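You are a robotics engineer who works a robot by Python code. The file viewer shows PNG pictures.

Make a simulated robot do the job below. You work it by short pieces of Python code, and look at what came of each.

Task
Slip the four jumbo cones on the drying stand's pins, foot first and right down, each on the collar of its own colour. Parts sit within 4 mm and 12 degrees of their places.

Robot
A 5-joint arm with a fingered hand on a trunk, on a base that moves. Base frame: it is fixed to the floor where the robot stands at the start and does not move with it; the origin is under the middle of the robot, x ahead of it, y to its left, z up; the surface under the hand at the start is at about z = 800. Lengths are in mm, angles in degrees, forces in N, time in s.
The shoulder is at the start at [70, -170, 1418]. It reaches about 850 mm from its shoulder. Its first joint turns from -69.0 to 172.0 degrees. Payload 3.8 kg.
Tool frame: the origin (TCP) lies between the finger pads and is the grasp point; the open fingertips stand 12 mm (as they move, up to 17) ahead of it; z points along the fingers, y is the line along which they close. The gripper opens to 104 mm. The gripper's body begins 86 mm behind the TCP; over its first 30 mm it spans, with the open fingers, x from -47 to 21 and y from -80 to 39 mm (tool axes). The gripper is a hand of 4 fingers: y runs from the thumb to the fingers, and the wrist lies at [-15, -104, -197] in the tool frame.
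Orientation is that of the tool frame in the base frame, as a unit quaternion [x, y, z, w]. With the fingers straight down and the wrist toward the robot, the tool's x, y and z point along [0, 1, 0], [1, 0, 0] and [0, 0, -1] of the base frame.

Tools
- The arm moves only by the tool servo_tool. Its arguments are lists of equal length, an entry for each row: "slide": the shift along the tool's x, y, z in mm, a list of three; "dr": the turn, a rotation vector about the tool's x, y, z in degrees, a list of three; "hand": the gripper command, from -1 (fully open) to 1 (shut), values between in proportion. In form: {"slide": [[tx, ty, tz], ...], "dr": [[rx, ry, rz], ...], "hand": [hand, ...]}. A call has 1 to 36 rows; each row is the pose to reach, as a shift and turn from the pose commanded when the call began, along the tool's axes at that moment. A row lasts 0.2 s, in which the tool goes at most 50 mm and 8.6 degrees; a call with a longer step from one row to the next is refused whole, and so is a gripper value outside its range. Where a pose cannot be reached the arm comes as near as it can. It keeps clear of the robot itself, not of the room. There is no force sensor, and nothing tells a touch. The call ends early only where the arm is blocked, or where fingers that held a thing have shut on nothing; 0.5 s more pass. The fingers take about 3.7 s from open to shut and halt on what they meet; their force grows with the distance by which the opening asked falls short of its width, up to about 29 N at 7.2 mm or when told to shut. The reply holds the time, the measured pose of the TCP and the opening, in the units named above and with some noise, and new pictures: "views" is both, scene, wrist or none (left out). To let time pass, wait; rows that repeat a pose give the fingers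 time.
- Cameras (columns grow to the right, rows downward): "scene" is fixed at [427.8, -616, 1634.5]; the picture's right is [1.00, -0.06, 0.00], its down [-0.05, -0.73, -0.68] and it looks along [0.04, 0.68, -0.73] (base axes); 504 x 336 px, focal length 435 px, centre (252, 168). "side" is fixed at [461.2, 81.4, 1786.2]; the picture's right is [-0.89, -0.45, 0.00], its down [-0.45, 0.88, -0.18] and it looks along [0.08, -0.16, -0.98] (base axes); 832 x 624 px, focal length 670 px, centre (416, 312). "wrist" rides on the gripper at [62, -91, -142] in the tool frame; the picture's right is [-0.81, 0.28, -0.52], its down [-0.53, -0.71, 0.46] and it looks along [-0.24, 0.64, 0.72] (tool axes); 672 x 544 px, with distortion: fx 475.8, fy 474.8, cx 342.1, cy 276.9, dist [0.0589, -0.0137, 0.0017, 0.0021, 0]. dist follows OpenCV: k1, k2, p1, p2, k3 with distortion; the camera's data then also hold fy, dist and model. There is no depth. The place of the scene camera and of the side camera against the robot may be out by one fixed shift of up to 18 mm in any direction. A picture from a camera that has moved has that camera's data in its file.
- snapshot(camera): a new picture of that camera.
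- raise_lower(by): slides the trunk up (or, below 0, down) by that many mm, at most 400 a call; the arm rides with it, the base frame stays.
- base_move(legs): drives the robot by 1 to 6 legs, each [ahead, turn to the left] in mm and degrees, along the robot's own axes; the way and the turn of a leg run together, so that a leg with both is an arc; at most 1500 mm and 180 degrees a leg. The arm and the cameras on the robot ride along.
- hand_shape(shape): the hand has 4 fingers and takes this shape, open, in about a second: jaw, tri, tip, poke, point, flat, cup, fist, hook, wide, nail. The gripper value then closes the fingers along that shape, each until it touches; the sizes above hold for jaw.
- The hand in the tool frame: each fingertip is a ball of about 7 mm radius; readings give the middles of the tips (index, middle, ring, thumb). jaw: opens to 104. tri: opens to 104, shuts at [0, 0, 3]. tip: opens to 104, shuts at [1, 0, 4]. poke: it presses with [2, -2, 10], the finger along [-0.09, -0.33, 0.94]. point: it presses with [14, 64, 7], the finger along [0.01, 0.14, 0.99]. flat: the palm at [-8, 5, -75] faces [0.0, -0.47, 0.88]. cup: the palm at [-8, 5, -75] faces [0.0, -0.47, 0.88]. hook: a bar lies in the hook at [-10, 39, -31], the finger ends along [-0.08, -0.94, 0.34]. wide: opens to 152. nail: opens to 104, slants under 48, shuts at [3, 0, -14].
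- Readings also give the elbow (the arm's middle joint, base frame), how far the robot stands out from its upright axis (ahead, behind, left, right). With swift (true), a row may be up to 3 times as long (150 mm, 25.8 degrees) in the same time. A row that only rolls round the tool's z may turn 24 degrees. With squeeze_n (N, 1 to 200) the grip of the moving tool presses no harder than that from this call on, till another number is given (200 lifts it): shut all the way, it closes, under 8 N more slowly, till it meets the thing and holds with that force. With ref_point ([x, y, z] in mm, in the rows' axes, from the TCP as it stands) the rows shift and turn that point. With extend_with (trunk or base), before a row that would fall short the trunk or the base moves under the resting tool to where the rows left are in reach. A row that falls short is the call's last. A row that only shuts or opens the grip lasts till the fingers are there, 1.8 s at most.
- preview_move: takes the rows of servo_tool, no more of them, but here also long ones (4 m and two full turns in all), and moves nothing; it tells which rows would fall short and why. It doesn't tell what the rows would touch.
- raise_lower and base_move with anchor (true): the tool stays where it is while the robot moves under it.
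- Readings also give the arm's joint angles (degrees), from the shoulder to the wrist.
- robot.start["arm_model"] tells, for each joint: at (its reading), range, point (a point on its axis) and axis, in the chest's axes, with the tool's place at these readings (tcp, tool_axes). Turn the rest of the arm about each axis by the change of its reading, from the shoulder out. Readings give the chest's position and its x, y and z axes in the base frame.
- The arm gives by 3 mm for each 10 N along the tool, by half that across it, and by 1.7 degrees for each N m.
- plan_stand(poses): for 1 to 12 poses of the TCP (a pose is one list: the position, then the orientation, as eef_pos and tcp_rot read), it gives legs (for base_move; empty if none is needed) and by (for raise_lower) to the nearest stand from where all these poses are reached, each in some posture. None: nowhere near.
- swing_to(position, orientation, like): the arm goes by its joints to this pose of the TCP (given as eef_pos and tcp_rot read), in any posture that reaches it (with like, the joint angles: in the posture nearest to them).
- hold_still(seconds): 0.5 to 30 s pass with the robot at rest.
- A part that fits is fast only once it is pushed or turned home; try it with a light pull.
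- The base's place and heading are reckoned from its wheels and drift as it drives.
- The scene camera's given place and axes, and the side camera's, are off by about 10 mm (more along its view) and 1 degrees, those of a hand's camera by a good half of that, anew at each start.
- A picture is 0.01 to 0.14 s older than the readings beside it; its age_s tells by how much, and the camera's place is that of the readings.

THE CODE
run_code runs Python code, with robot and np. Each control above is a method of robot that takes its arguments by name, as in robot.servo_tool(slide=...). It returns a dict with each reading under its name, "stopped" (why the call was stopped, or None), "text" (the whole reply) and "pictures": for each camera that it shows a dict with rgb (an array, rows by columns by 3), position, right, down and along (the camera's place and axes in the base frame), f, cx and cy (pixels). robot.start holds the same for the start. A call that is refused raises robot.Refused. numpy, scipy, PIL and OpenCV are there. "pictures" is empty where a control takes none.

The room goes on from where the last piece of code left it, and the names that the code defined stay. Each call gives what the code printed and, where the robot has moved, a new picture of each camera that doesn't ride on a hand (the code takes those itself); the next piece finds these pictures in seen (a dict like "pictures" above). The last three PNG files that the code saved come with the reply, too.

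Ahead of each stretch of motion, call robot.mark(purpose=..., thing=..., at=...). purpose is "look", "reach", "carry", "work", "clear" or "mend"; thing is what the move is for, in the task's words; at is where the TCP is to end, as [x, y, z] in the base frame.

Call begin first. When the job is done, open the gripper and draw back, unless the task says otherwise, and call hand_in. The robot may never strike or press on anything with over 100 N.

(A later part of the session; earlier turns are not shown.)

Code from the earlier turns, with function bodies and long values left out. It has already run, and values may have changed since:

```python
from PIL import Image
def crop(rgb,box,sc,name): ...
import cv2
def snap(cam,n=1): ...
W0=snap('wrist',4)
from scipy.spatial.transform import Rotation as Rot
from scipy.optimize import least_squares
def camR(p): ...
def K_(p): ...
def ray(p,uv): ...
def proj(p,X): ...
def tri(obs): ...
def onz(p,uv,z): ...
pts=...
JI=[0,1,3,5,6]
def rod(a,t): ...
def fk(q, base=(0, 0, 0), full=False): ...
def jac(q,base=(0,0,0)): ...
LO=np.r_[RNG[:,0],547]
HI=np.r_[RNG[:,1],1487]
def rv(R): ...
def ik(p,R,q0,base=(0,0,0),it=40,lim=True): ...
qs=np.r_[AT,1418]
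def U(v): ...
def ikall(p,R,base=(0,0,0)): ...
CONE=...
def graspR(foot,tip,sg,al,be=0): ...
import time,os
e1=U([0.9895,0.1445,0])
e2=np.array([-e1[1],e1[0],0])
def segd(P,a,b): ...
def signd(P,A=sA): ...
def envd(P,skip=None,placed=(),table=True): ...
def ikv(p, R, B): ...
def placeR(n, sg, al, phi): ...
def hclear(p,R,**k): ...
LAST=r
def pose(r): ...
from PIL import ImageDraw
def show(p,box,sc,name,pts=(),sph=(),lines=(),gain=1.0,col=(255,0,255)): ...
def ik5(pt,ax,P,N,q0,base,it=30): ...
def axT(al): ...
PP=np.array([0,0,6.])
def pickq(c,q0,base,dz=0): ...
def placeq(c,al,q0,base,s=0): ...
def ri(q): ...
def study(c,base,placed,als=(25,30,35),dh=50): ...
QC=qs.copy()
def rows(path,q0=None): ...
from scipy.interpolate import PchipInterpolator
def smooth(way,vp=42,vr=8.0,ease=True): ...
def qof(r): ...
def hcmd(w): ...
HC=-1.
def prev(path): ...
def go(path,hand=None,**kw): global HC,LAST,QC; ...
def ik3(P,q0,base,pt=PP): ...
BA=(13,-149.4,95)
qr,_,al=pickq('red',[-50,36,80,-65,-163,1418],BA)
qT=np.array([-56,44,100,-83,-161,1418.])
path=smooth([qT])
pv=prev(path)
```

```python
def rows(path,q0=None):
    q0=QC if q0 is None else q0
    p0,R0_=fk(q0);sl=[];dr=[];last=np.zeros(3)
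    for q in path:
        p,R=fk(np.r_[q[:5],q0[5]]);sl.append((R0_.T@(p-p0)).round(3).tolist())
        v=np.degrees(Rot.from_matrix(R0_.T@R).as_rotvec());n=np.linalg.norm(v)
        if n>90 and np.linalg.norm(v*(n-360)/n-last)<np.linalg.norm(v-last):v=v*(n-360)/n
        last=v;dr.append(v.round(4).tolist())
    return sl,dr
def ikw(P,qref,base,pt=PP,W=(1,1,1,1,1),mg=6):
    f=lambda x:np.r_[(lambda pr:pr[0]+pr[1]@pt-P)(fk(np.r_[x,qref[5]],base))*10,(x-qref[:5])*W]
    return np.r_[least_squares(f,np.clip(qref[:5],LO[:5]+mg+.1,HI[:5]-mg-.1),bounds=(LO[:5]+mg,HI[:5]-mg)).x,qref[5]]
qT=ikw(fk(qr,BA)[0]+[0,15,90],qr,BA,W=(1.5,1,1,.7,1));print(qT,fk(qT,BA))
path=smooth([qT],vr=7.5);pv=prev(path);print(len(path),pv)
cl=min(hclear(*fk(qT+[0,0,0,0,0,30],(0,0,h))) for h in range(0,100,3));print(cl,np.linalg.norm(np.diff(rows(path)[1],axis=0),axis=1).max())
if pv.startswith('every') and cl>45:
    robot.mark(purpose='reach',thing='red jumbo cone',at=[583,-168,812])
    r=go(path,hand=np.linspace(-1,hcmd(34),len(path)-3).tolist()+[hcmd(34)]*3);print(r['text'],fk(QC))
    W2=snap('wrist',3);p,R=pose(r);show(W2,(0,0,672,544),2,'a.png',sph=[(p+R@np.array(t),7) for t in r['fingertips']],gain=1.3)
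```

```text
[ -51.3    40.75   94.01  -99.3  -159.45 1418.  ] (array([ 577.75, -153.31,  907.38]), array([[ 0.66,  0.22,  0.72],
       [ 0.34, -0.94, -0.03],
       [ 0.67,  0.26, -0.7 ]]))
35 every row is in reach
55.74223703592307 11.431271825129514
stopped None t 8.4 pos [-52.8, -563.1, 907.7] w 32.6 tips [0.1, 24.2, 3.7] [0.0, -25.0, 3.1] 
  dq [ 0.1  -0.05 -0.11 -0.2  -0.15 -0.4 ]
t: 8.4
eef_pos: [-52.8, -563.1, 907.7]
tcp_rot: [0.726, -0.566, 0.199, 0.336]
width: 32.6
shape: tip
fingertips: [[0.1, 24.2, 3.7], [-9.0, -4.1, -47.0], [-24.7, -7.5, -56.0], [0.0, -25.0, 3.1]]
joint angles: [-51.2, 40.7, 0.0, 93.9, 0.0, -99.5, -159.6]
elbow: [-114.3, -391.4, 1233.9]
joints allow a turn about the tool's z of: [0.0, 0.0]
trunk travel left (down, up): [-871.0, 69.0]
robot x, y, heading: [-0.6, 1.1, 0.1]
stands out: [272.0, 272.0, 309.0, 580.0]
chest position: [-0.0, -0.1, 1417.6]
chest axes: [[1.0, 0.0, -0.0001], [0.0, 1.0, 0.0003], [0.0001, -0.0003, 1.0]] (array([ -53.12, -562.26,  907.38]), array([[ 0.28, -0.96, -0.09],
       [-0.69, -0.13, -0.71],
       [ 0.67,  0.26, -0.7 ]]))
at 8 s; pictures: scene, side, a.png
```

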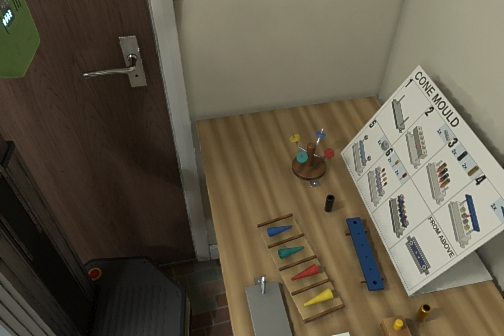

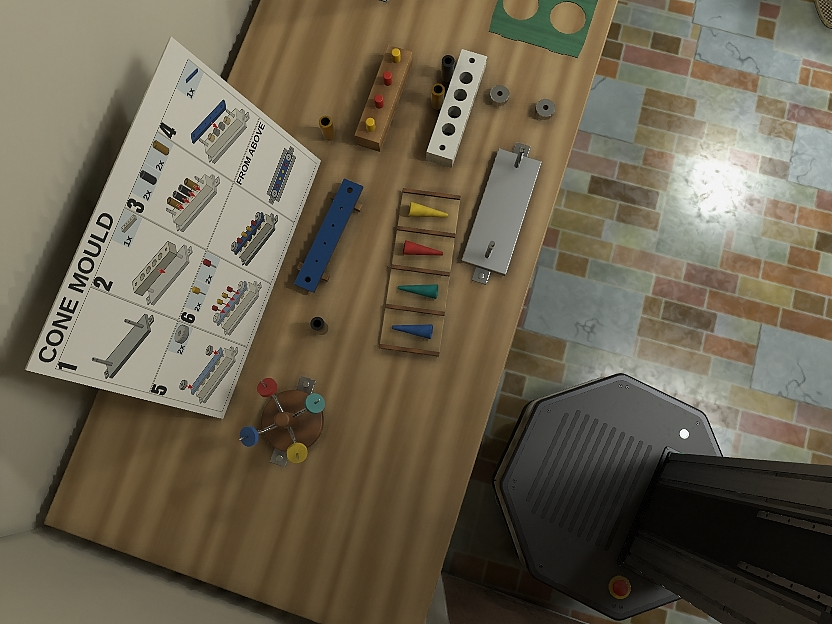

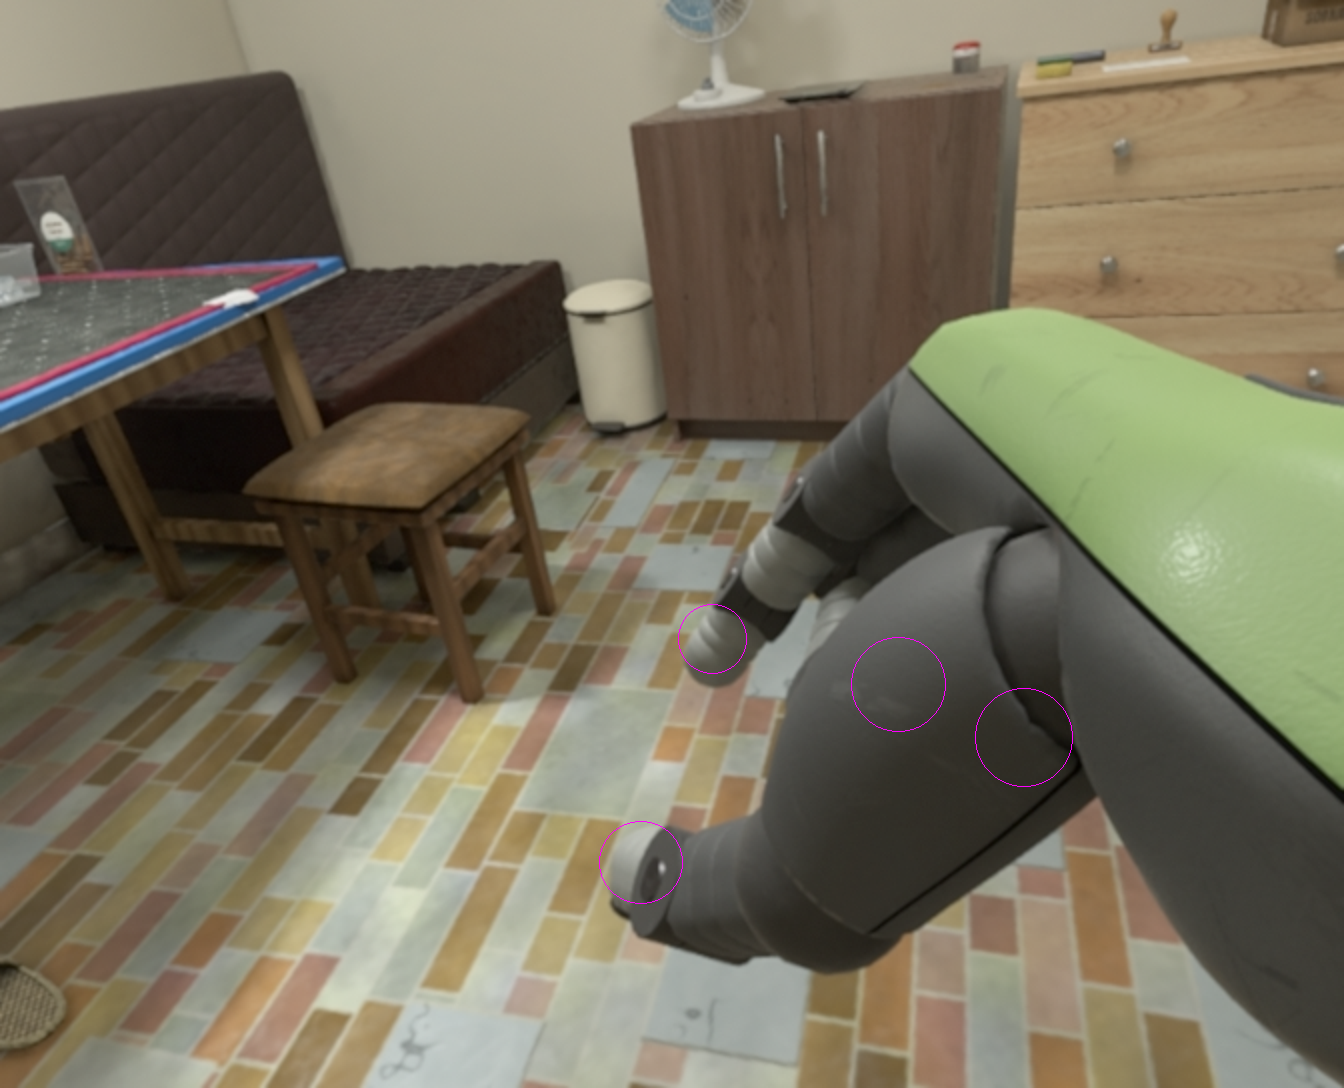

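```python
S2=snap('side',8);C2=snap('scene',8)
def trunk(by):
    global QC,LAST
    r=robot.raise_lower(by=float(by));LAST=r;QC=QC+[0,0,0,0,0,by];print('trunk',r['stopped'],r['eef_pos'],qof(r)-QC);return r
trunk(30)
r=robot.base_move(legs=[[0,95],[-150,0]]);LAST=r;print(r['text'])
W3=snap('wrist',4);S3=snap('side',4);C3=snap('scene',4);p,R=pose(r);tp=[(p+R@np.array(t),7) for t in r['fingertips']]
show(W3,(0,0,672,544),2,'a.png',sph=tp,pts=[x for c in CONE.values() for x in c],gain=1.3)
show(S3,(350,170,550,370),5,'b.png',sph=tp,pts=[x for c in CONE.values() for x in c],gain=1.3)
```

```text
trunk None [-53.5, -563.1, 936.3] [-0.1   0.05  0.09 -0.2   0.05 -1.2 ]
t: 15.3
eef_pos: [569.0, -189.4, 935.5]
tcp_rot: [0.912, 0.124, 0.38, 0.09]
width: 32.6
shape: tip
fingertips: [[0.1, 24.2, 3.7], [-9.0, -4.1, -47.0], [-25.7, -7.3, -55.0], [0.0, -25.0, 3.1]]
joint angles: [-51.2, 40.7, 0.0, 94.0, 0.0, -99.5, -159.5]
elbow: [396.5, -250.4, 1264.0]
trunk travel left (down, up): [-900.0, 40.0]
robot x, y, heading: [5.5, -152.3, 91.6]
stands out: [272.0, 272.0, 309.0, 580.0]
chest position: [5.3, -153.8, 1447.4]
chest axes: [[-0.0284, 0.9996, 0.0015], [-0.9996, -0.0284, 0.0003], [0.0003, -0.0015, 1.0]]
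at 15 s; pictures: scene, side, a.png, b.png
```

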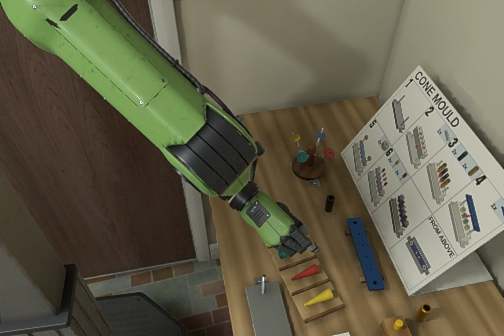

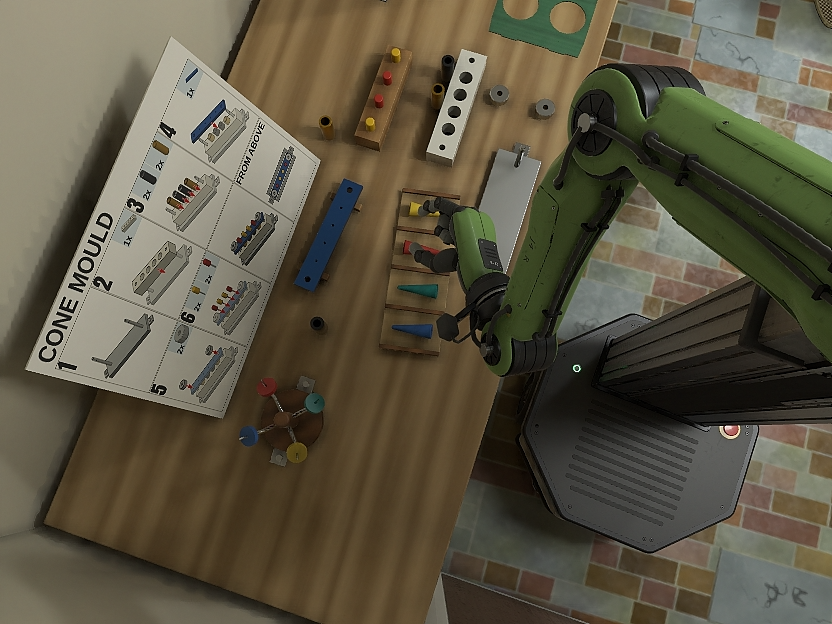

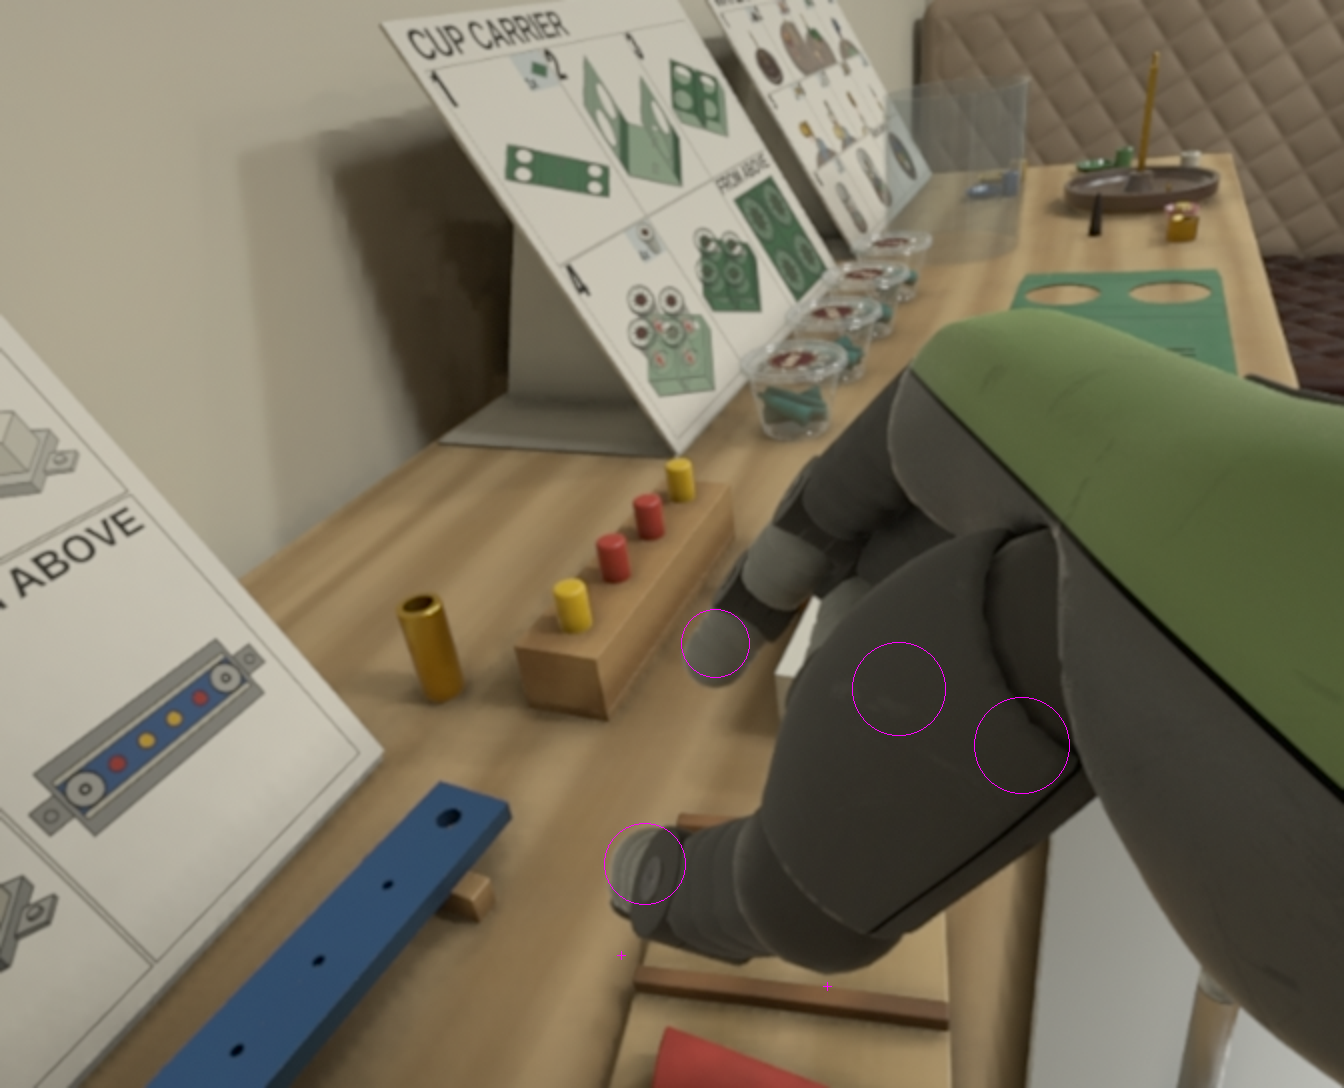

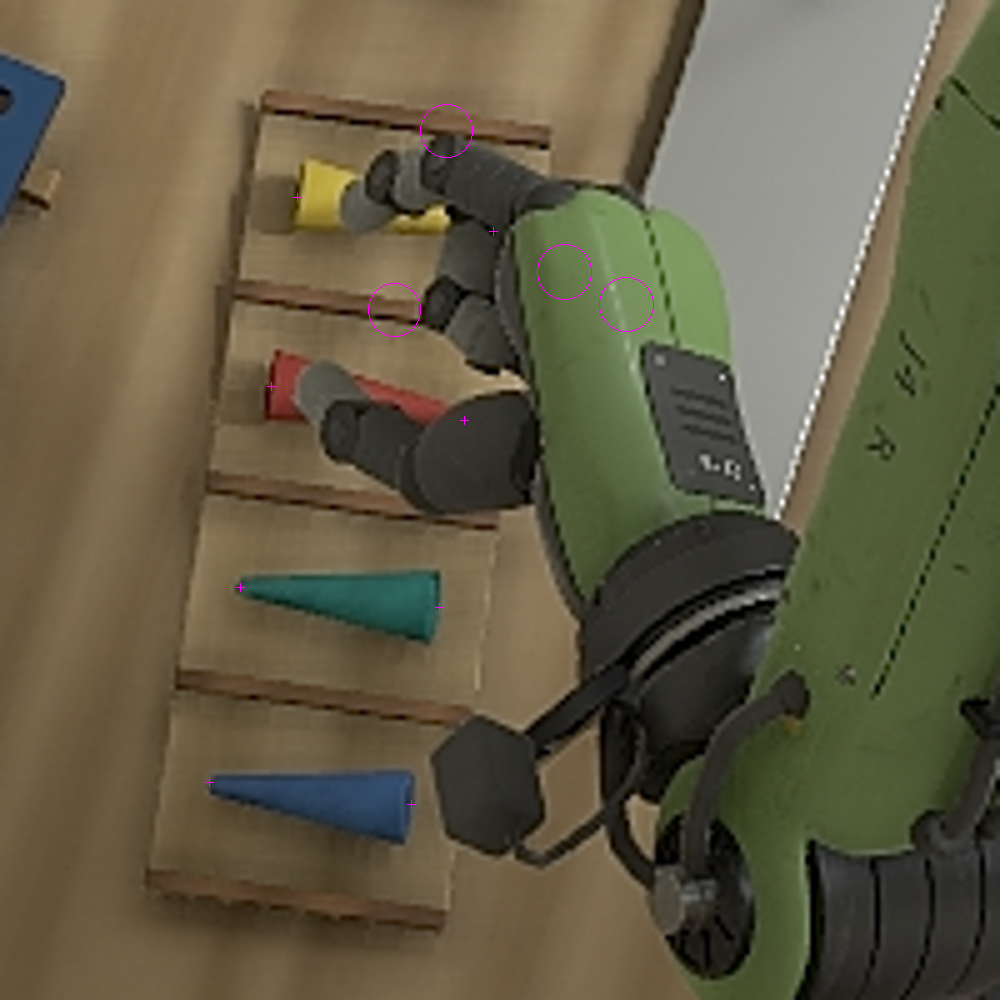

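```python
for i in range(4):
    r=robot.snapshot(camera='wrist');p=r['pictures']['wrist'];print(p['position'],np.round(p['right']*1e4),np.round(p['along']*1e4),[k for k in r])
def grid(p,box,sc,name,gain=1.3,step=10):
    a=np.clip(255*(p['avg']/255)**(1/gain),0,255).astype(np.uint8)
    im=Image.fromarray(a).crop(box); im=im.resize((int(im.width*sc),int(im.height*sc)),Image.BICUBIC); im.save(name)
grid(S2,(280,40,480,240),6,'a.png');grid(C2,(240,190,440,336),6,'b.png');grid(S3,(395,185,465,265),14,'c.png')
```

```text
[ 494.4  -74.  1053.7] [-8774. -4660. -1139.] [ 4563. -7372. -4984.] ['stopped', 'text', 'taken', 'pictures']
[ 494.4  -74.  1053.7] [-8774. -4660. -1139.] [ 4563. -7372. -4984.] ['stopped', 'text', 'taken', 'pictures']
[ 494.4  -74.  1053.7] [-8774. -4660. -1139.] [ 4563. -7372. -4984.] ['stopped', 'text', 'taken', 'pictures']
[ 494.4  -74.  1053.7] [-8774. -4660. -1139.] [ 4563. -7372. -4984.] ['stopped', 'text', 'taken', 'pictures']
at 15 s; pictures: a.png, b.png, c.png
```

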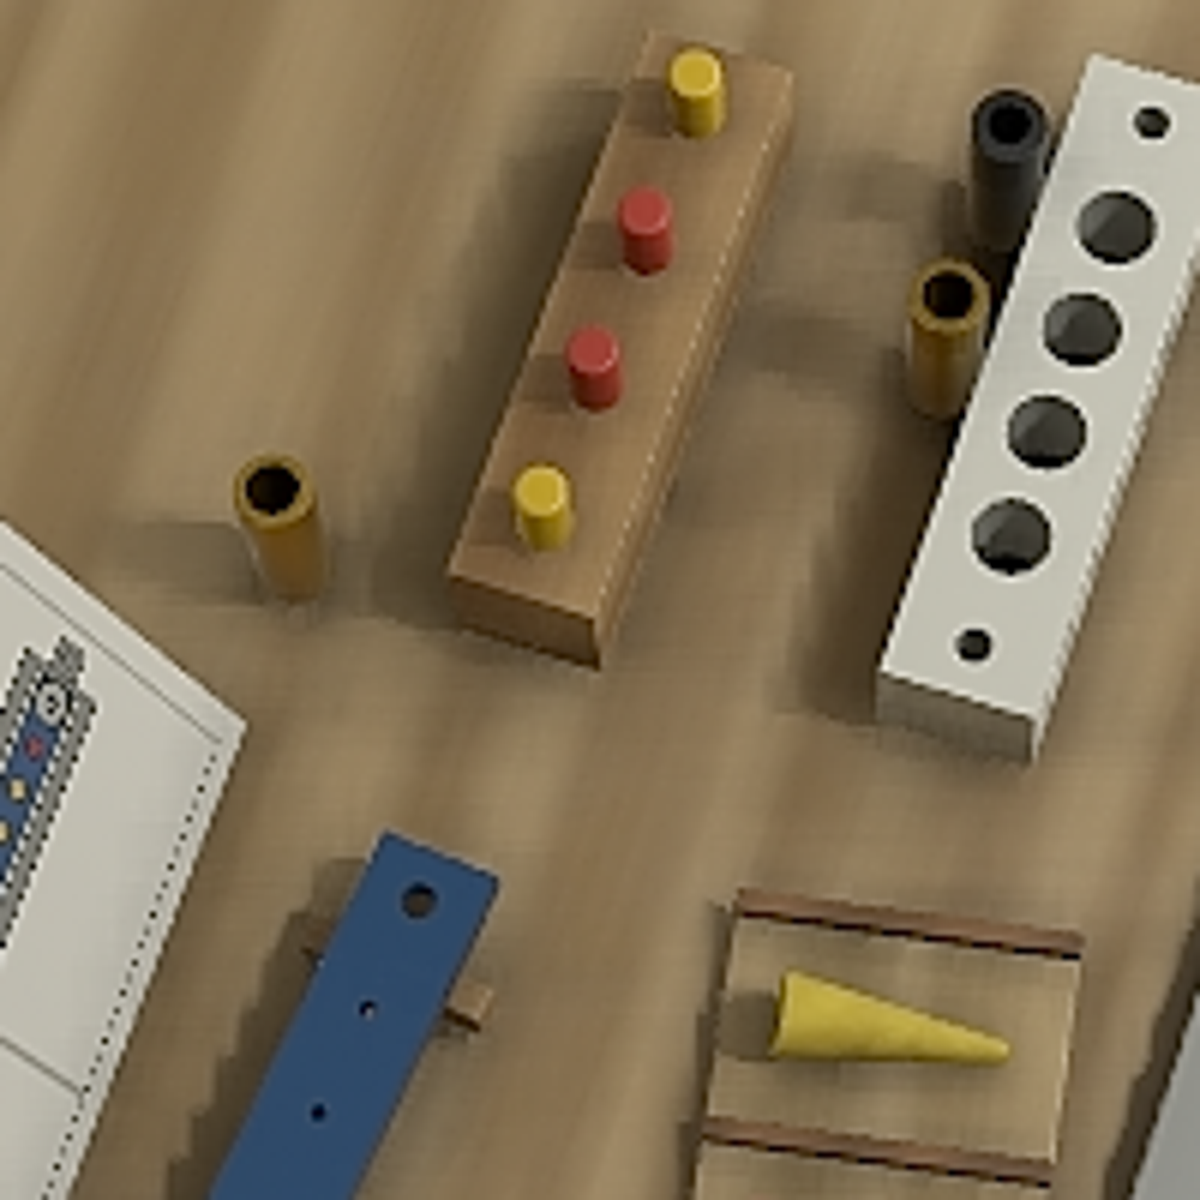

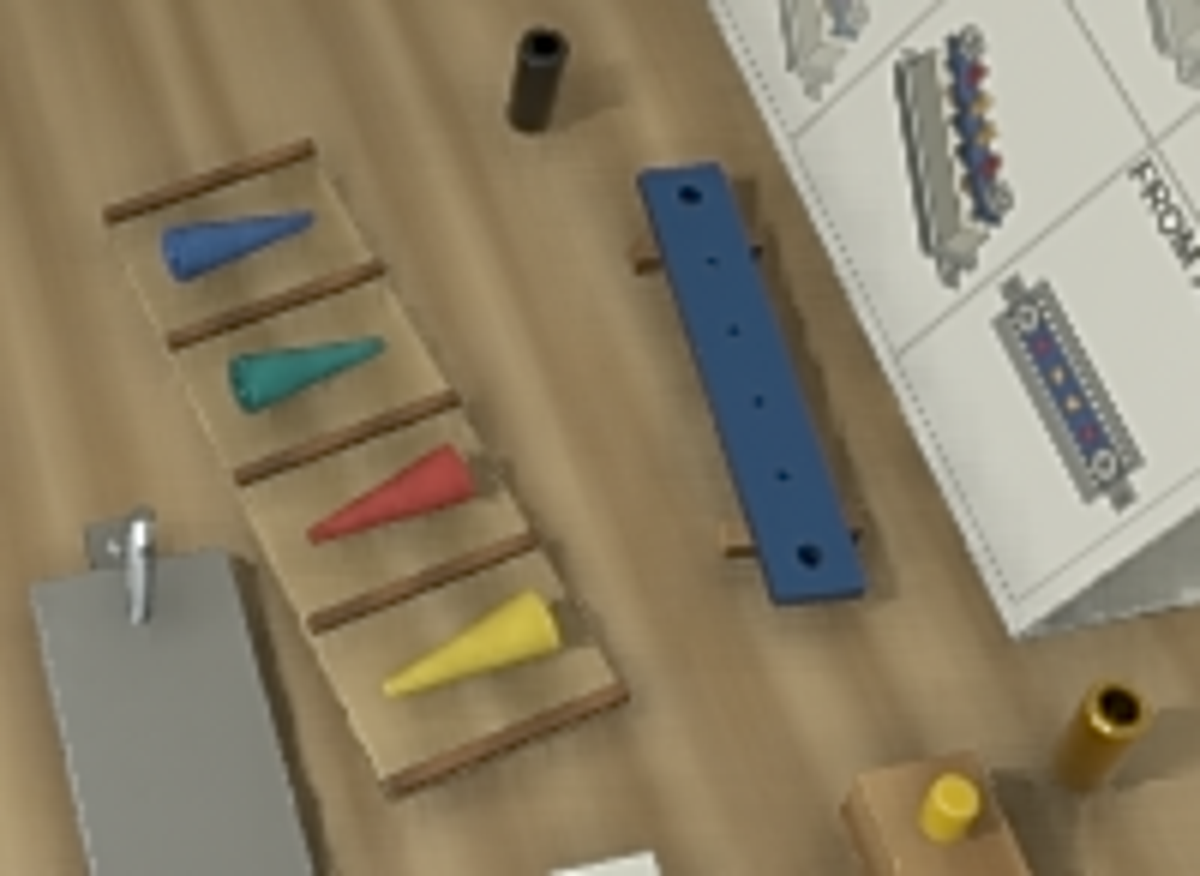

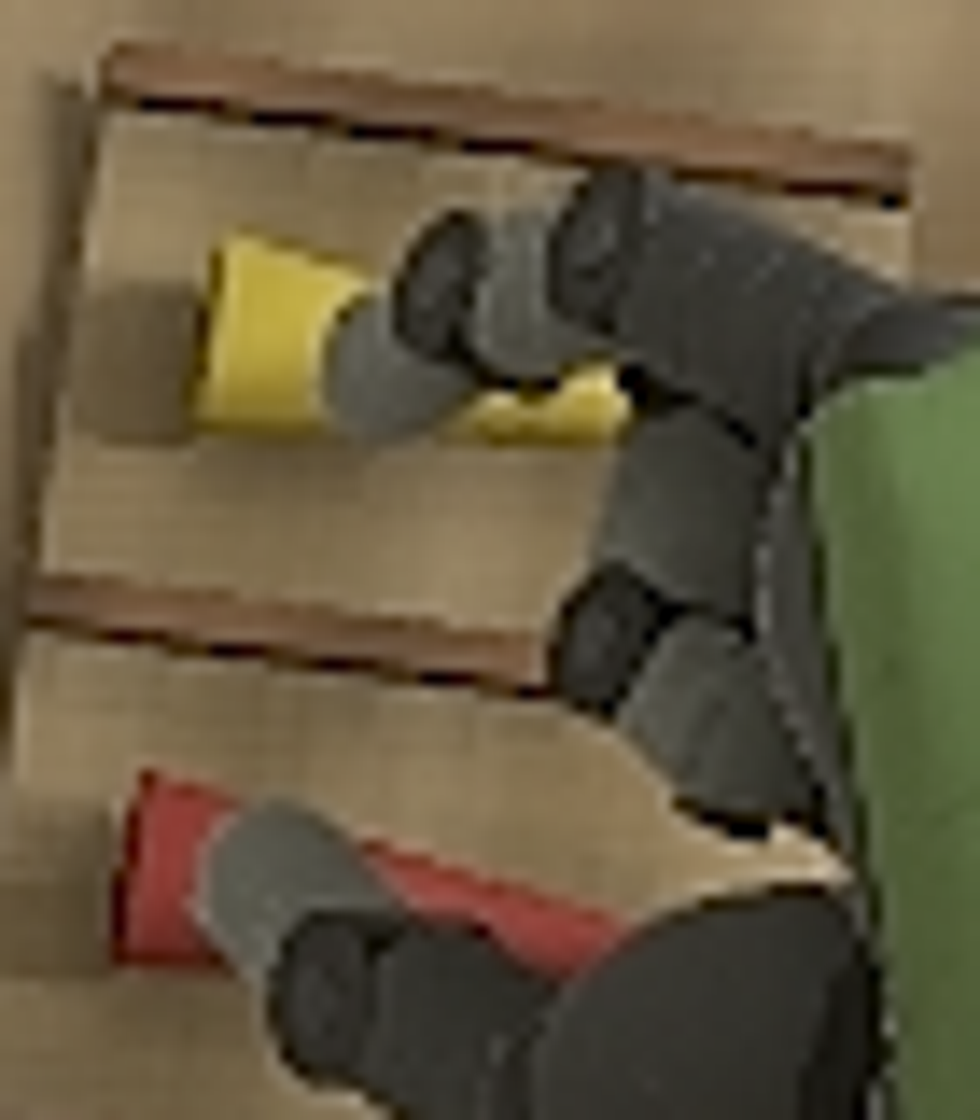

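```python
# nominal hand-eye
CT=np.array([62.,-91,-142]); 
def he(p,r):
    t,R=pose(r);return R.T@(p['position']-t),R.T@camR(p)
print(he(W0,robot.start)[0],he(W3,LAST)[0],np.degrees(rv(he(W0,robot.start)[1].T@he(W3,LAST)[1])))
CT=(he(W0,robot.start)[0]+he(W3,LAST)[0])/2; CR=Rot.from_matrix([he(W0,robot.start)[1],he(W3,LAST)[1]]).mean().as_matrix()
PICS={'S':(S2,None),'C':(C2,None),'W0':(W0,0),'W3':(W3,1)}
OBS=[]
def add(pic,d,org=(0,0),sc=1,sig=.4):
    for k,uv in d.items():OBS.append((pic,k,np.array(org)+np.array(uv)/sc,sig))
add('S',dict(brass=(273,489),p1=(541,487),p2=(593,349),p3=(644,211),p4=(695,72),h1=(420,901),h2=(368,1008),h3=(318,1112),w1=(974,645),w2=(1011,536),w3=(1047,432),w4=(1082,329),w5=(1117,227),w6=(1151,122),
  br2=(948,294),bk2=(1010,124),sbr=(246,724),k1=(449,572),k2=(595,617),b1=(386,830),b2=(499,877),wc1=(880,668),wc2=(1033,717)),(280,40),6,.3)
add('S',dict(h4=(649,486),h5=(633,521.5),h6=(615,559),blk=(634,647),nut1=(999.5,187),nut2=(1091,215),bolt3=(1044,298),sbl=(446,837),stl=(51,739),tc=(89,1047),bolt=(612,768.5),post=(563,839),bolt2=(962,551)),(0,0),2,.5)
add('C',dict(brass=(1119,706),p1=(956,795),h1=(809,555),h2=(783,475),h3=(758,401),h4=(734,330),h5=(712,261),h6=(689,194),blk=(544,44),sbr=(1013,636),b1=(866,591),b2=(775,599)),(240,190),6,.3)
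add('C',dict(sbl=(1023,459),stl=(1257,195),tc=(1128,289),bolt=(943,550),post=(934,437),bolt2=(778,838)),(0,0),3,.5)
add('W0',dict(brass=(424,125),p1=(421,208),p2=(496,254),p3=(567,295),p4=(634,334),h1=(198,140),h2=(130,97),h3=(61,53),w1=(334,398),w2=(402,431),w3=(465,461),w4=(525,490),w5=(582,517),w6=(639,545),br2=(536,412),bk2=(628,460),sbr=(317,141),nut1=(540,629.5),nut2=(495,785),bolt3=(324,694),b1=(242,145),b2=(208,177),wc1=(321,350),wc2=(283,417)),(0,0),2,.7)
add('W3',dict(brass=(420,603),p1=(570,587),p2=(612,541),p3=(648,501),p4=(679,465),h1=(448,818),h2=(388,885),h3=(318,961),h4=(237,1050),sbr=(383,750),k1=(516,646),k2=(600,654),b1=(440,782),b2=(509,802)),(0,0),2,.7)
# points that ride on the tool, seen by fixed cameras: (cam, wrist picture, tool point, uv, sigma); and by the wrist camera
TOBS=[('S','W3',[0.1,24.2,3.7],np.array([395,185])+np.array([387,370])/14,.5),('S','W3',[0,-25,3.1],np.array([395,185])+np.array([271,877])/14,.5),
      ('S','W0',[0.4,-58.3,1.6],np.array([550,0])+np.array([585,402])/5,1.),('S','W0',[-.4,58.5,2],np.array([550,0])+np.array([152,215])/5,1.)]
HOBS=[([0.1,24.2,3.7],np.array([718,648])/2,2),([0,-25,3.1],np.array([648,868])/2,2),([-.4,58.5,2],np.array([756,532])/2,2)]
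def Rv(v):return cv2.Rodrigues(np.radians(np.asarray(v,float)))[0]
SOL={}
SC=np.array([600.,0,850])
def standT(s,G):
    if s==0:return np.eye(3),np.zeros(3)
    v=G['st%d'%s];R=Rv(v[3:]);return R,SC-R@SC+v[:3]
def toolpose(p,s,G,name=None):
    R=camR(p)@CR.T;t=p['position']-R@CT
    if name and 'n'+name in G: v=G['n'+name];R=Rv(v[3:])@R;t=t+v[:3]
    Rs,ts=standT(s,G);return Rs@t+ts,Rs@R
def mk(p,t,R):
    d=dict(p);d.update(position=t,right=R[:,0],down=R[:,1],along=R[:,2]);return d
def wcam(p,t,R,G): v=G['he'];return mk(p,t+R@(CT+v[:3]),R@Rv(v[3:])@CR)
def fcam(p,k,G): v=G[k];return mk(p,p['position']+v[:3],Rv(v[3:])@camR(p))
def cam(name,G=None):
    G=SOL if G is None else G;p,s=PICS[name]
    return fcam(p,name,G) if s is None else wcam(p,*toolpose(p,s,G,name),G)
EXTRA=[]
def BAdj(verbose=True):
    pri={'S':[12,12,14,1,1,1],'C':[12,12,14,1,1,1],'he':[4,4,4,.6,.6,.6]}
    for n,(p,s) in PICS.items():
        if s is not None:
            pri['n'+n]=[.4,.4,.4,.1,.1,.1]
            if s:pri['st%d'%s]=[50,50,.5,.05,.05,5]
    init={k:np.zeros(6) for k in pri}
    cnt={}
    for pic,k,uv,sg in OBS:cnt.setdefault(k,[]).append((PICS[pic][0],uv))
    for k,o in cnt.items():
        if len(o)>1:init[k]=tri(o)[0]
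    for fn,ini in EXTRA:init.update(ini)
    for k in init:
        if k in SOL:init[k]=SOL[k]
    keys=list(init);off=np.cumsum([0]+[len(init[k]) for k in keys]);un=lambda x:{k:x[off[i]:off[i+1]] for i,k in enumerate(keys)}
    byp={n:[o for o in OBS if o[0]==n and o[1] in init] for n in PICS}
    def f(x,rep=False):
        G=un(x);res=[G[k]/np.array(v) for k,v in pri.items()];cams={n:cam(n,G) for n in PICS}
        for n,os_ in byp.items():
            if not os_:continue
            e=proj(cams[n],np.array([G[o[1]] for o in os_]))-np.array([o[2] for o in os_]);res.append((e/np.array([o[3] for o in os_])[:,None]).ravel())
            if rep:print(n,'rms %.2f'%np.sqrt((e**2).mean()),[(o[1],x_.round(1).tolist()) for o,x_ in zip(os_,e) if np.abs(x_).max()>2.5*o[3]])
        for c,n,pt,uv,sg in TOBS:
            t,R=toolpose(*PICS[n],G,n);e=proj(cams[c],t+R@pt)[0]-uv;res.append(e/sg)
            if rep:print('T',c,n,e)
        w=wcam(W0,np.zeros(3),np.eye(3),G)
        for pt,uv,sg in HOBS:
            e=proj(w,np.array(pt))[0]-uv;res.append(e/sg)
            if rep:print('H',e)
        for fn,_ in EXTRA:res.append(fn(G,cams,rep))
        return np.concatenate(res)
    s=least_squares(f,np.concatenate([init[k] for k in keys]),loss='soft_l1',f_scale=2,max_nfev=25)
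    SOL.update(un(s.x));sd=un(np.sqrt(np.diag(np.linalg.inv(s.jac.T@s.jac))))
    if verbose:
        f(s.x,True)
        for k in pri:print(k,SOL[k],'+-',sd[k])
    return sd
t0=time.time();sd=BAdj();print(time.time()-t0)
for k in ('h1','h6','w1','w6','nut1','nut2','bolt','bolt2','bolt3','tc','sbr','sbl','post','brass','blk','br2'):print(k,SOL[k],sd[k])
```

```text
[  61.05  -89.47 -141.96] [  62.57  -91.2  -143.6 ] [-0.07  0.04  0.03]
S rms 0.18 []
C rms 0.32 [('tc', [-1.4, 0.1])]
W0 rms 0.47 []
W3 rms 0.46 []
T S W3 [-0.41 -0.14]
T S W3 [-0.57  0.41]
T S W0 [-0.36  0.36]
T S W0 [-1.19 -1.81]
H [-2.51 -0.21]
H [-0.8  -1.32]
H [-0.53 -0.37]
S [ -2.13 -15.01  -5.24   0.58   0.02  -0.25] +- [5.63 6.77 6.2  0.36 0.33 0.32]
C [ 5.73  0.18 -0.75 -0.35 -0.11  0.26] +- [6.42 6.4  6.91 0.46 0.42 0.36]
he [ 1.65 -2.94 -3.59 -0.49  0.42  0.48] +- [1.15 1.27 1.53 0.29 0.33 0.32]
nW0 [-2.31 -1.21  0.4  -0.07 -0.02  0.05] +- [2.09 0.97 0.46 0.11 0.1  0.1 ]
nW3 [-0.04 -2.37 -0.15  0.04 -0.07 -0.02] +- [0.4  2.21 0.4  0.1  0.11 0.1 ]
st1 [-5.3  26.56 -0.25 -0.17 -0.02  3.2 ] +- [3.37 3.4  0.51 0.12 0.05 0.34]
3.0052525997161865
h1 [ 710.77 -204.27  824.02] [4.06 2.43 3.08]
h6 [702.25 -54.87 825.32] [4.44 3.21 3.81]
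w1 [ 614.92 -322.92  834.67] [3.26 1.88 2.78]
w6 [ 638.11 -472.2   832.25] [3.35 2.29 3.3 ]
nut1 [ 578.18 -449.74  816.41] [3.16 2.16 3.67]
nut2 [ 505.15 -460.91  814.54] [2.84 2.19 4.11]
bolt [634.4   80.95 807.84] [4.62 4.1  4.94]
bolt2 [ 477.71 -177.02  813.52] [3.12 2.55 4.25]
bolt3 [ 508.49 -385.73  807.73] [2.82 1.86 3.5 ]
tc [871.64 417.43 805.66] [8.01 7.67 8.75]
sbr [ 776.44 -230.78  810.02] [4.52 2.49 3.37]
sbl [717.28 177.11 812.85] [5.46 4.89 5.6 ]
post [627.14 135.19 886.6 ] [4.62 4.47 4.66]
brass [ 785.36 -275.31  851.98] [4.39 2.4  2.9 ]
blk [653.16  -1.55 852.8 ] [4.28 3.5  3.87]
br2 [ 659.59 -397.34  849.54] [3.41 1.99 2.74]
at 15 s; pictures: none, as the robot has not moved
```

```python
import inspect
from scipy.ndimage import map_coordinates
_ls=least_squares
def least_squares(*a,**k):
    k.pop('loss',None);k.pop('f_scale',None);return _ls(*a,**k)
CT=np.array([62.,-91,-142])
TH=np.linspace(0,2*np.pi,48,endpoint=False);CS=np.c_[np.cos(TH),np.sin(TH)]
def circ(c,n,r):
    a=U(np.cross(n,[.3,.9,.1]));b=np.cross(n,a);return c+r*1.001*CS@np.array([a,b])
def frus(f,n,L,r0,r1):return np.vstack([circ(f,n,r0),circ(f+n*L,n,r1)])
def hull(c,X):
    uv=proj(c,X);H=uv[cv2.convexHull(uv.astype(np.float32),returnPoints=False).ravel()]
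    E=np.roll(H,-1,0)-H;N=np.c_[E[:,1],-E[:,0]];N/=np.linalg.norm(N,axis=1)[:,None]+1e-12
    if ((H-H.mean(0))*N).sum()<0:N=-N
    return H,N,E
def sdist(c,X,P):
    H,N,_=hull(c,X);return (P@N.T-(H*N).sum(1)).max(1)
def iscol(c,x):
    x=np.maximum(x,1);r,g,b=x[...,0],x[...,1],x[...,2]
    return {'red':(r>1.9*g)&(r>1.9*b)&(g<1.35*b),'yellow':(g>1.9*b)&(g>.78*r)&(r>g*.98),'teal':(g>1.3*r)&(b>1.15*r)&(g>b*.98),'blue':(b>1.4*r)&(b>1.15*g)}[c]
def edges(c,X,col,rng=4,step=1.5,w=2.5,grey=False):
    H,N,E=hull(c,X);l=np.linalg.norm(E,axis=1);cl=np.r_[0,np.cumsum(l)];out=[];img=c['avg']
    T=np.arange(-rng-w-1,rng+w+1.01,.25);k=int(w/.25)
    for s in np.arange(0,cl[-1],step):
        i=np.searchsorted(cl,s,'right')-1;p=H[i]+E[i]*(s-cl[i])/l[i];Q=p+T[:,None]*N[i]
        if Q.min()<1 or Q[:,0].max()>img.shape[1]-1 or Q[:,1].max()>img.shape[0]-1:continue
        pr=np.stack([map_coordinates(img[...,j],[Q[:,1]-.5,Q[:,0]-.5],order=1) for j in range(3)],1);m=iscol(col,pr)
        J=np.nonzero(m[:-1]&~m[1:])[0];J=J[(J>=k)&(J<len(T)-k-1)]
        if not len(J):continue
        j=J[np.abs(T[J]).argmin()];ok=True
        for it in range(2):
            if j<k or j>=len(T)-k-1:ok=False;break
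            a=pr[j-k];b=pr[j+k+1]
            if not iscol(col,a) or iscol(col,b) or np.linalg.norm(a-b)<14:ok=False;break
            u=np.clip((pr[j-k:j+k+2]-b)@(a-b)/((a-b)@(a-b)),0,1);t=T[j-k]+.25*(u.sum()-.5);j=int((t-T[0])/.25)
        if not ok:continue
        if not grey and b[0]<1.3*b[2]:continue
        out.append(p+t*N[i])
    return np.array(out).reshape(-1,2)
def dirv(az,el):az,el=np.radians([az,el]);return np.array([np.cos(az)*np.cos(el),np.sin(az)*np.cos(el),np.sin(el)])
def coneX(v,G):return frus(v[:3],dirv(v[3],v[4]),*G['dims'])
def pinG(c,G):
    s=G['stand'];v=G['pin'+c];az=s[3]+dict(red=0,blue=90,yellow=180,teal=270)[c];g=G['sgeo']
    return s[:3]+dirv(az,0)*g[0]+v[:3],dirv(az+v[3],90-g[1]+v[4])
def collX(c,G):b,n=pinG(c,G);g=G['sgeo'];return frus(b,-n,g[3],g[2],g[2])
SIL={}  # (pic,kind,col)->points
def model(kind,c,G):return coneX(G['cone'+c],G) if kind=='cone' else collX(c,G)
def silres(G,cams,rep):
    res=[];d=G['dims'];ha=np.degrees(np.arctan((d[1]-d[2])/d[0]))
    for (n,kind,c),P in SIL.items():
        if len(P)<4:continue
        bias=G['bias'][{'S':0,'C':1}.get(n,2)]
        e=sdist(cams[n],model(kind,c,G),P)-bias;res.append(np.arcsinh(e/.5)*.5/(.25*np.sqrt(len(P)/6)))
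        if rep:print(n,kind,c,len(P),'mean %.2f rms %.2f'%(e.mean(),np.sqrt((e*e).mean())))
    for c in CONE:
        v=G['cone'+c];res.append([(v[4]+ha)/.5,(v[2]-d[1]*np.cos(np.radians(ha))-G['floor'][0])/.1]);res.append(G['pin'+c]/[.2,.2,.2,.7,.5])
    res.append(G['bias']/[.3,.3,.15]);res.append((G['sgeo']-[49,27,13,4])/[5,5,2,2]);res.append((G['stand']-[627,135,886,-37])/20)
    return np.concatenate(res)
ini=dict(dims=np.array([60,10.5,2.5]),floor=np.array([806.]),bias=np.zeros(3),stand=np.array([627,135,887,-37.3]),sgeo=np.array([48.5,27,13,4]))
for c,k in (('yellow','y'),('red','r'),('teal','t'),('blue','b')):
    f,t=[tri([(cam('S'),np.array(pts[k+e][0])/2),(cam('C'),np.array(pts[k+e][1])/3)])[0] for e in('foot','tip')];d=t-f
    ini['cone'+c]=np.r_[f,np.degrees(np.arctan2(d[1],d[0])),-7.6];ini['pin'+c]=np.zeros(5)
SOL.update(ini);EXTRA[:]=[(silres,ini)]
def resil(keys,rng=3):
    for n,kind,c in keys:
        fx=n in 'SC';SIL[n,kind,c]=edges(cam(n),model(kind,c,SOL),c,rng=rng,w=1.5 if fx else 2.5,step=1 if fx else 2,grey=(kind=='coll' and fx))
keys=[(n,k,c) for n in 'SC' for k in('cone','coll') for c in CONE]+[('W0','cone','yellow'),('W3','cone','red')]
resil(keys,5);BAdj(False);resil(keys,2);sd=BAdj()
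for k in ini:print(k,SOL[k],sd[k])
def showfit(n,box,sc,name,gain=1.3,extra=(),P=()):
    c=cam(n) if isinstance(n,str) else n
    a=np.clip(255*(c['avg']/255)**(1/gain),0,255).astype(np.uint8);im=Image.fromarray(a).crop(box);im=im.resize((int(im.width*sc),int(im.height*sc)),Image.BICUBIC);d=ImageDraw.Draw(im)
    it=[(model(k,col,SOL),Pp) for (m,k,col),Pp in SIL.items() if isinstance(n,str) and m==n]+[(X,()) for X in extra]
    for X,Pp in it:
        H=(hull(c,X)[0]-box[:2])*sc;d.line([tuple(x) for x in np.vstack([H,H[:1]])],fill=(255,255,255))
        for u,v in (np.reshape(Pp,(-1,2))-box[:2])*sc:d.ellipse((u-1,v-1,u+1,v+1),fill=(255,0,255))
    for u,v in (np.reshape(P,(-1,2))-box[:2])*sc:d.ellipse((u-1,v-1,u+1,v+1),fill=(0,255,0))
    im.save(name)
showfit('S',(230,180,470,480),4,'a.png');showfit('C',(255,120,345,315),6,'b.png')
```

```text
S rms 0.13 []
C rms 0.24 []
W0 rms 0.31 []
W3 rms 0.35 []
T S W3 [-0.17 -0.17]
T S W3 [0.03 0.23]
T S W0 [ 0.45 -0.13]
T S W0 [-0.06 -1.51]
H [-1.97  0.09]
H [ 0.43 -0.39]
H [-0.35 -0.3 ]
S cone yellow 71 mean -0.21 rms 0.58
S cone red 85 mean -0.79 rms 1.02
S cone teal 96 mean 0.25 rms 0.31
S cone blue 96 mean 0.23 rms 0.30
S coll yellow 61 mean 0.11 rms 0.31
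S coll red 58 mean -0.24 rms 0.76
S coll teal 63 mean -0.32 rms 0.65
S coll blue 59 mean 0.00 rms 0.23
C cone yellow 72 mean -0.16 rms 0.33
C cone red 55 mean -0.49 rms 0.76
C cone teal 60 mean 0.15 rms 0.27
C cone blue 57 mean 0.11 rms 0.21
C coll yellow 29 mean 0.14 rms 0.24
C coll red 33 mean -0.09 rms 0.43
C coll teal 35 mean 0.17 rms 0.35
C coll blue 27 mean -0.26 rms 0.55
W0 cone yellow 79 mean -0.01 rms 0.25
W3 cone red 50 mean 0.02 rms 0.19
S [ 2.49 -8.13 -0.89  0.44 -0.17 -0.57] +- [3.52 4.73 5.41 0.23 0.22 0.26]
C [16.8  -8.79  0.87  0.12  0.25  0.21] +- [3.95 3.62 4.96 0.24 0.24 0.28]
he [ 2.6  -2.12 -3.19 -0.69  0.18  0.71] +- [0.98 1.02 1.25 0.22 0.22 0.26]
nW0 [-0.02  0.02  0.02 -0.01 -0.04  0.  ] +- [0.4  0.4  0.39 0.1  0.1  0.1 ]
nW3 [ 0.    0.   -0.02  0.04 -0.01  0.  ] +- [0.4  0.4  0.39 0.1  0.1  0.1 ]
st1 [ 1.06 27.56 -0.03  0.01 -0.    3.35] +- [2.29 2.12 0.48 0.05 0.05 0.23]
dims [58.05 10.36  2.44] [0.58 0.17 0.15]
floor [806.84] [2.05]
bias [ 0.08 -0.05  0.01] [0.09 0.06 0.14]
stand [635.57 139.4  887.46 -36.97] [3.51 3.75 2.1  0.32]
sgeo [49.38 27.67 13.03  5.31] [0.45 2.12 0.19 0.75]
coneyellow [ 625.06 -218.86  817.08 -161.47   -7.77] [2.29 1.72 1.99 0.37 0.45]
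pinyellow [0.03 0.08 0.06 0.15 0.09] [0.17 0.17 0.19 0.7  0.49]
conered [ 606.14 -161.54  817.14 -161.6    -7.07] [2.41 1.99 1.99 0.55 0.45]
pinred [ 0.02  0.07  0.04 -0.09 -0.02] [0.17 0.18 0.19 0.7  0.49]
coneteal [ 532.81 -121.76  817.08   18.44   -7.95] [2.24 2.22 1.99 0.64 0.48]
pinteal [-0.02 -0.08  0.06  0.01 -0.06] [0.17 0.18 0.19 0.7  0.5 ]
coneblue [513.66 -64.26 817.1   18.42  -7.77] [2.4  2.57 1.99 0.61 0.48]
pinblue [-0.02 -0.07 -0.15  0.04 -0.02] [0.17 0.17 0.19 0.69 0.49]
at 15 s; pictures: a.png, b.png
```

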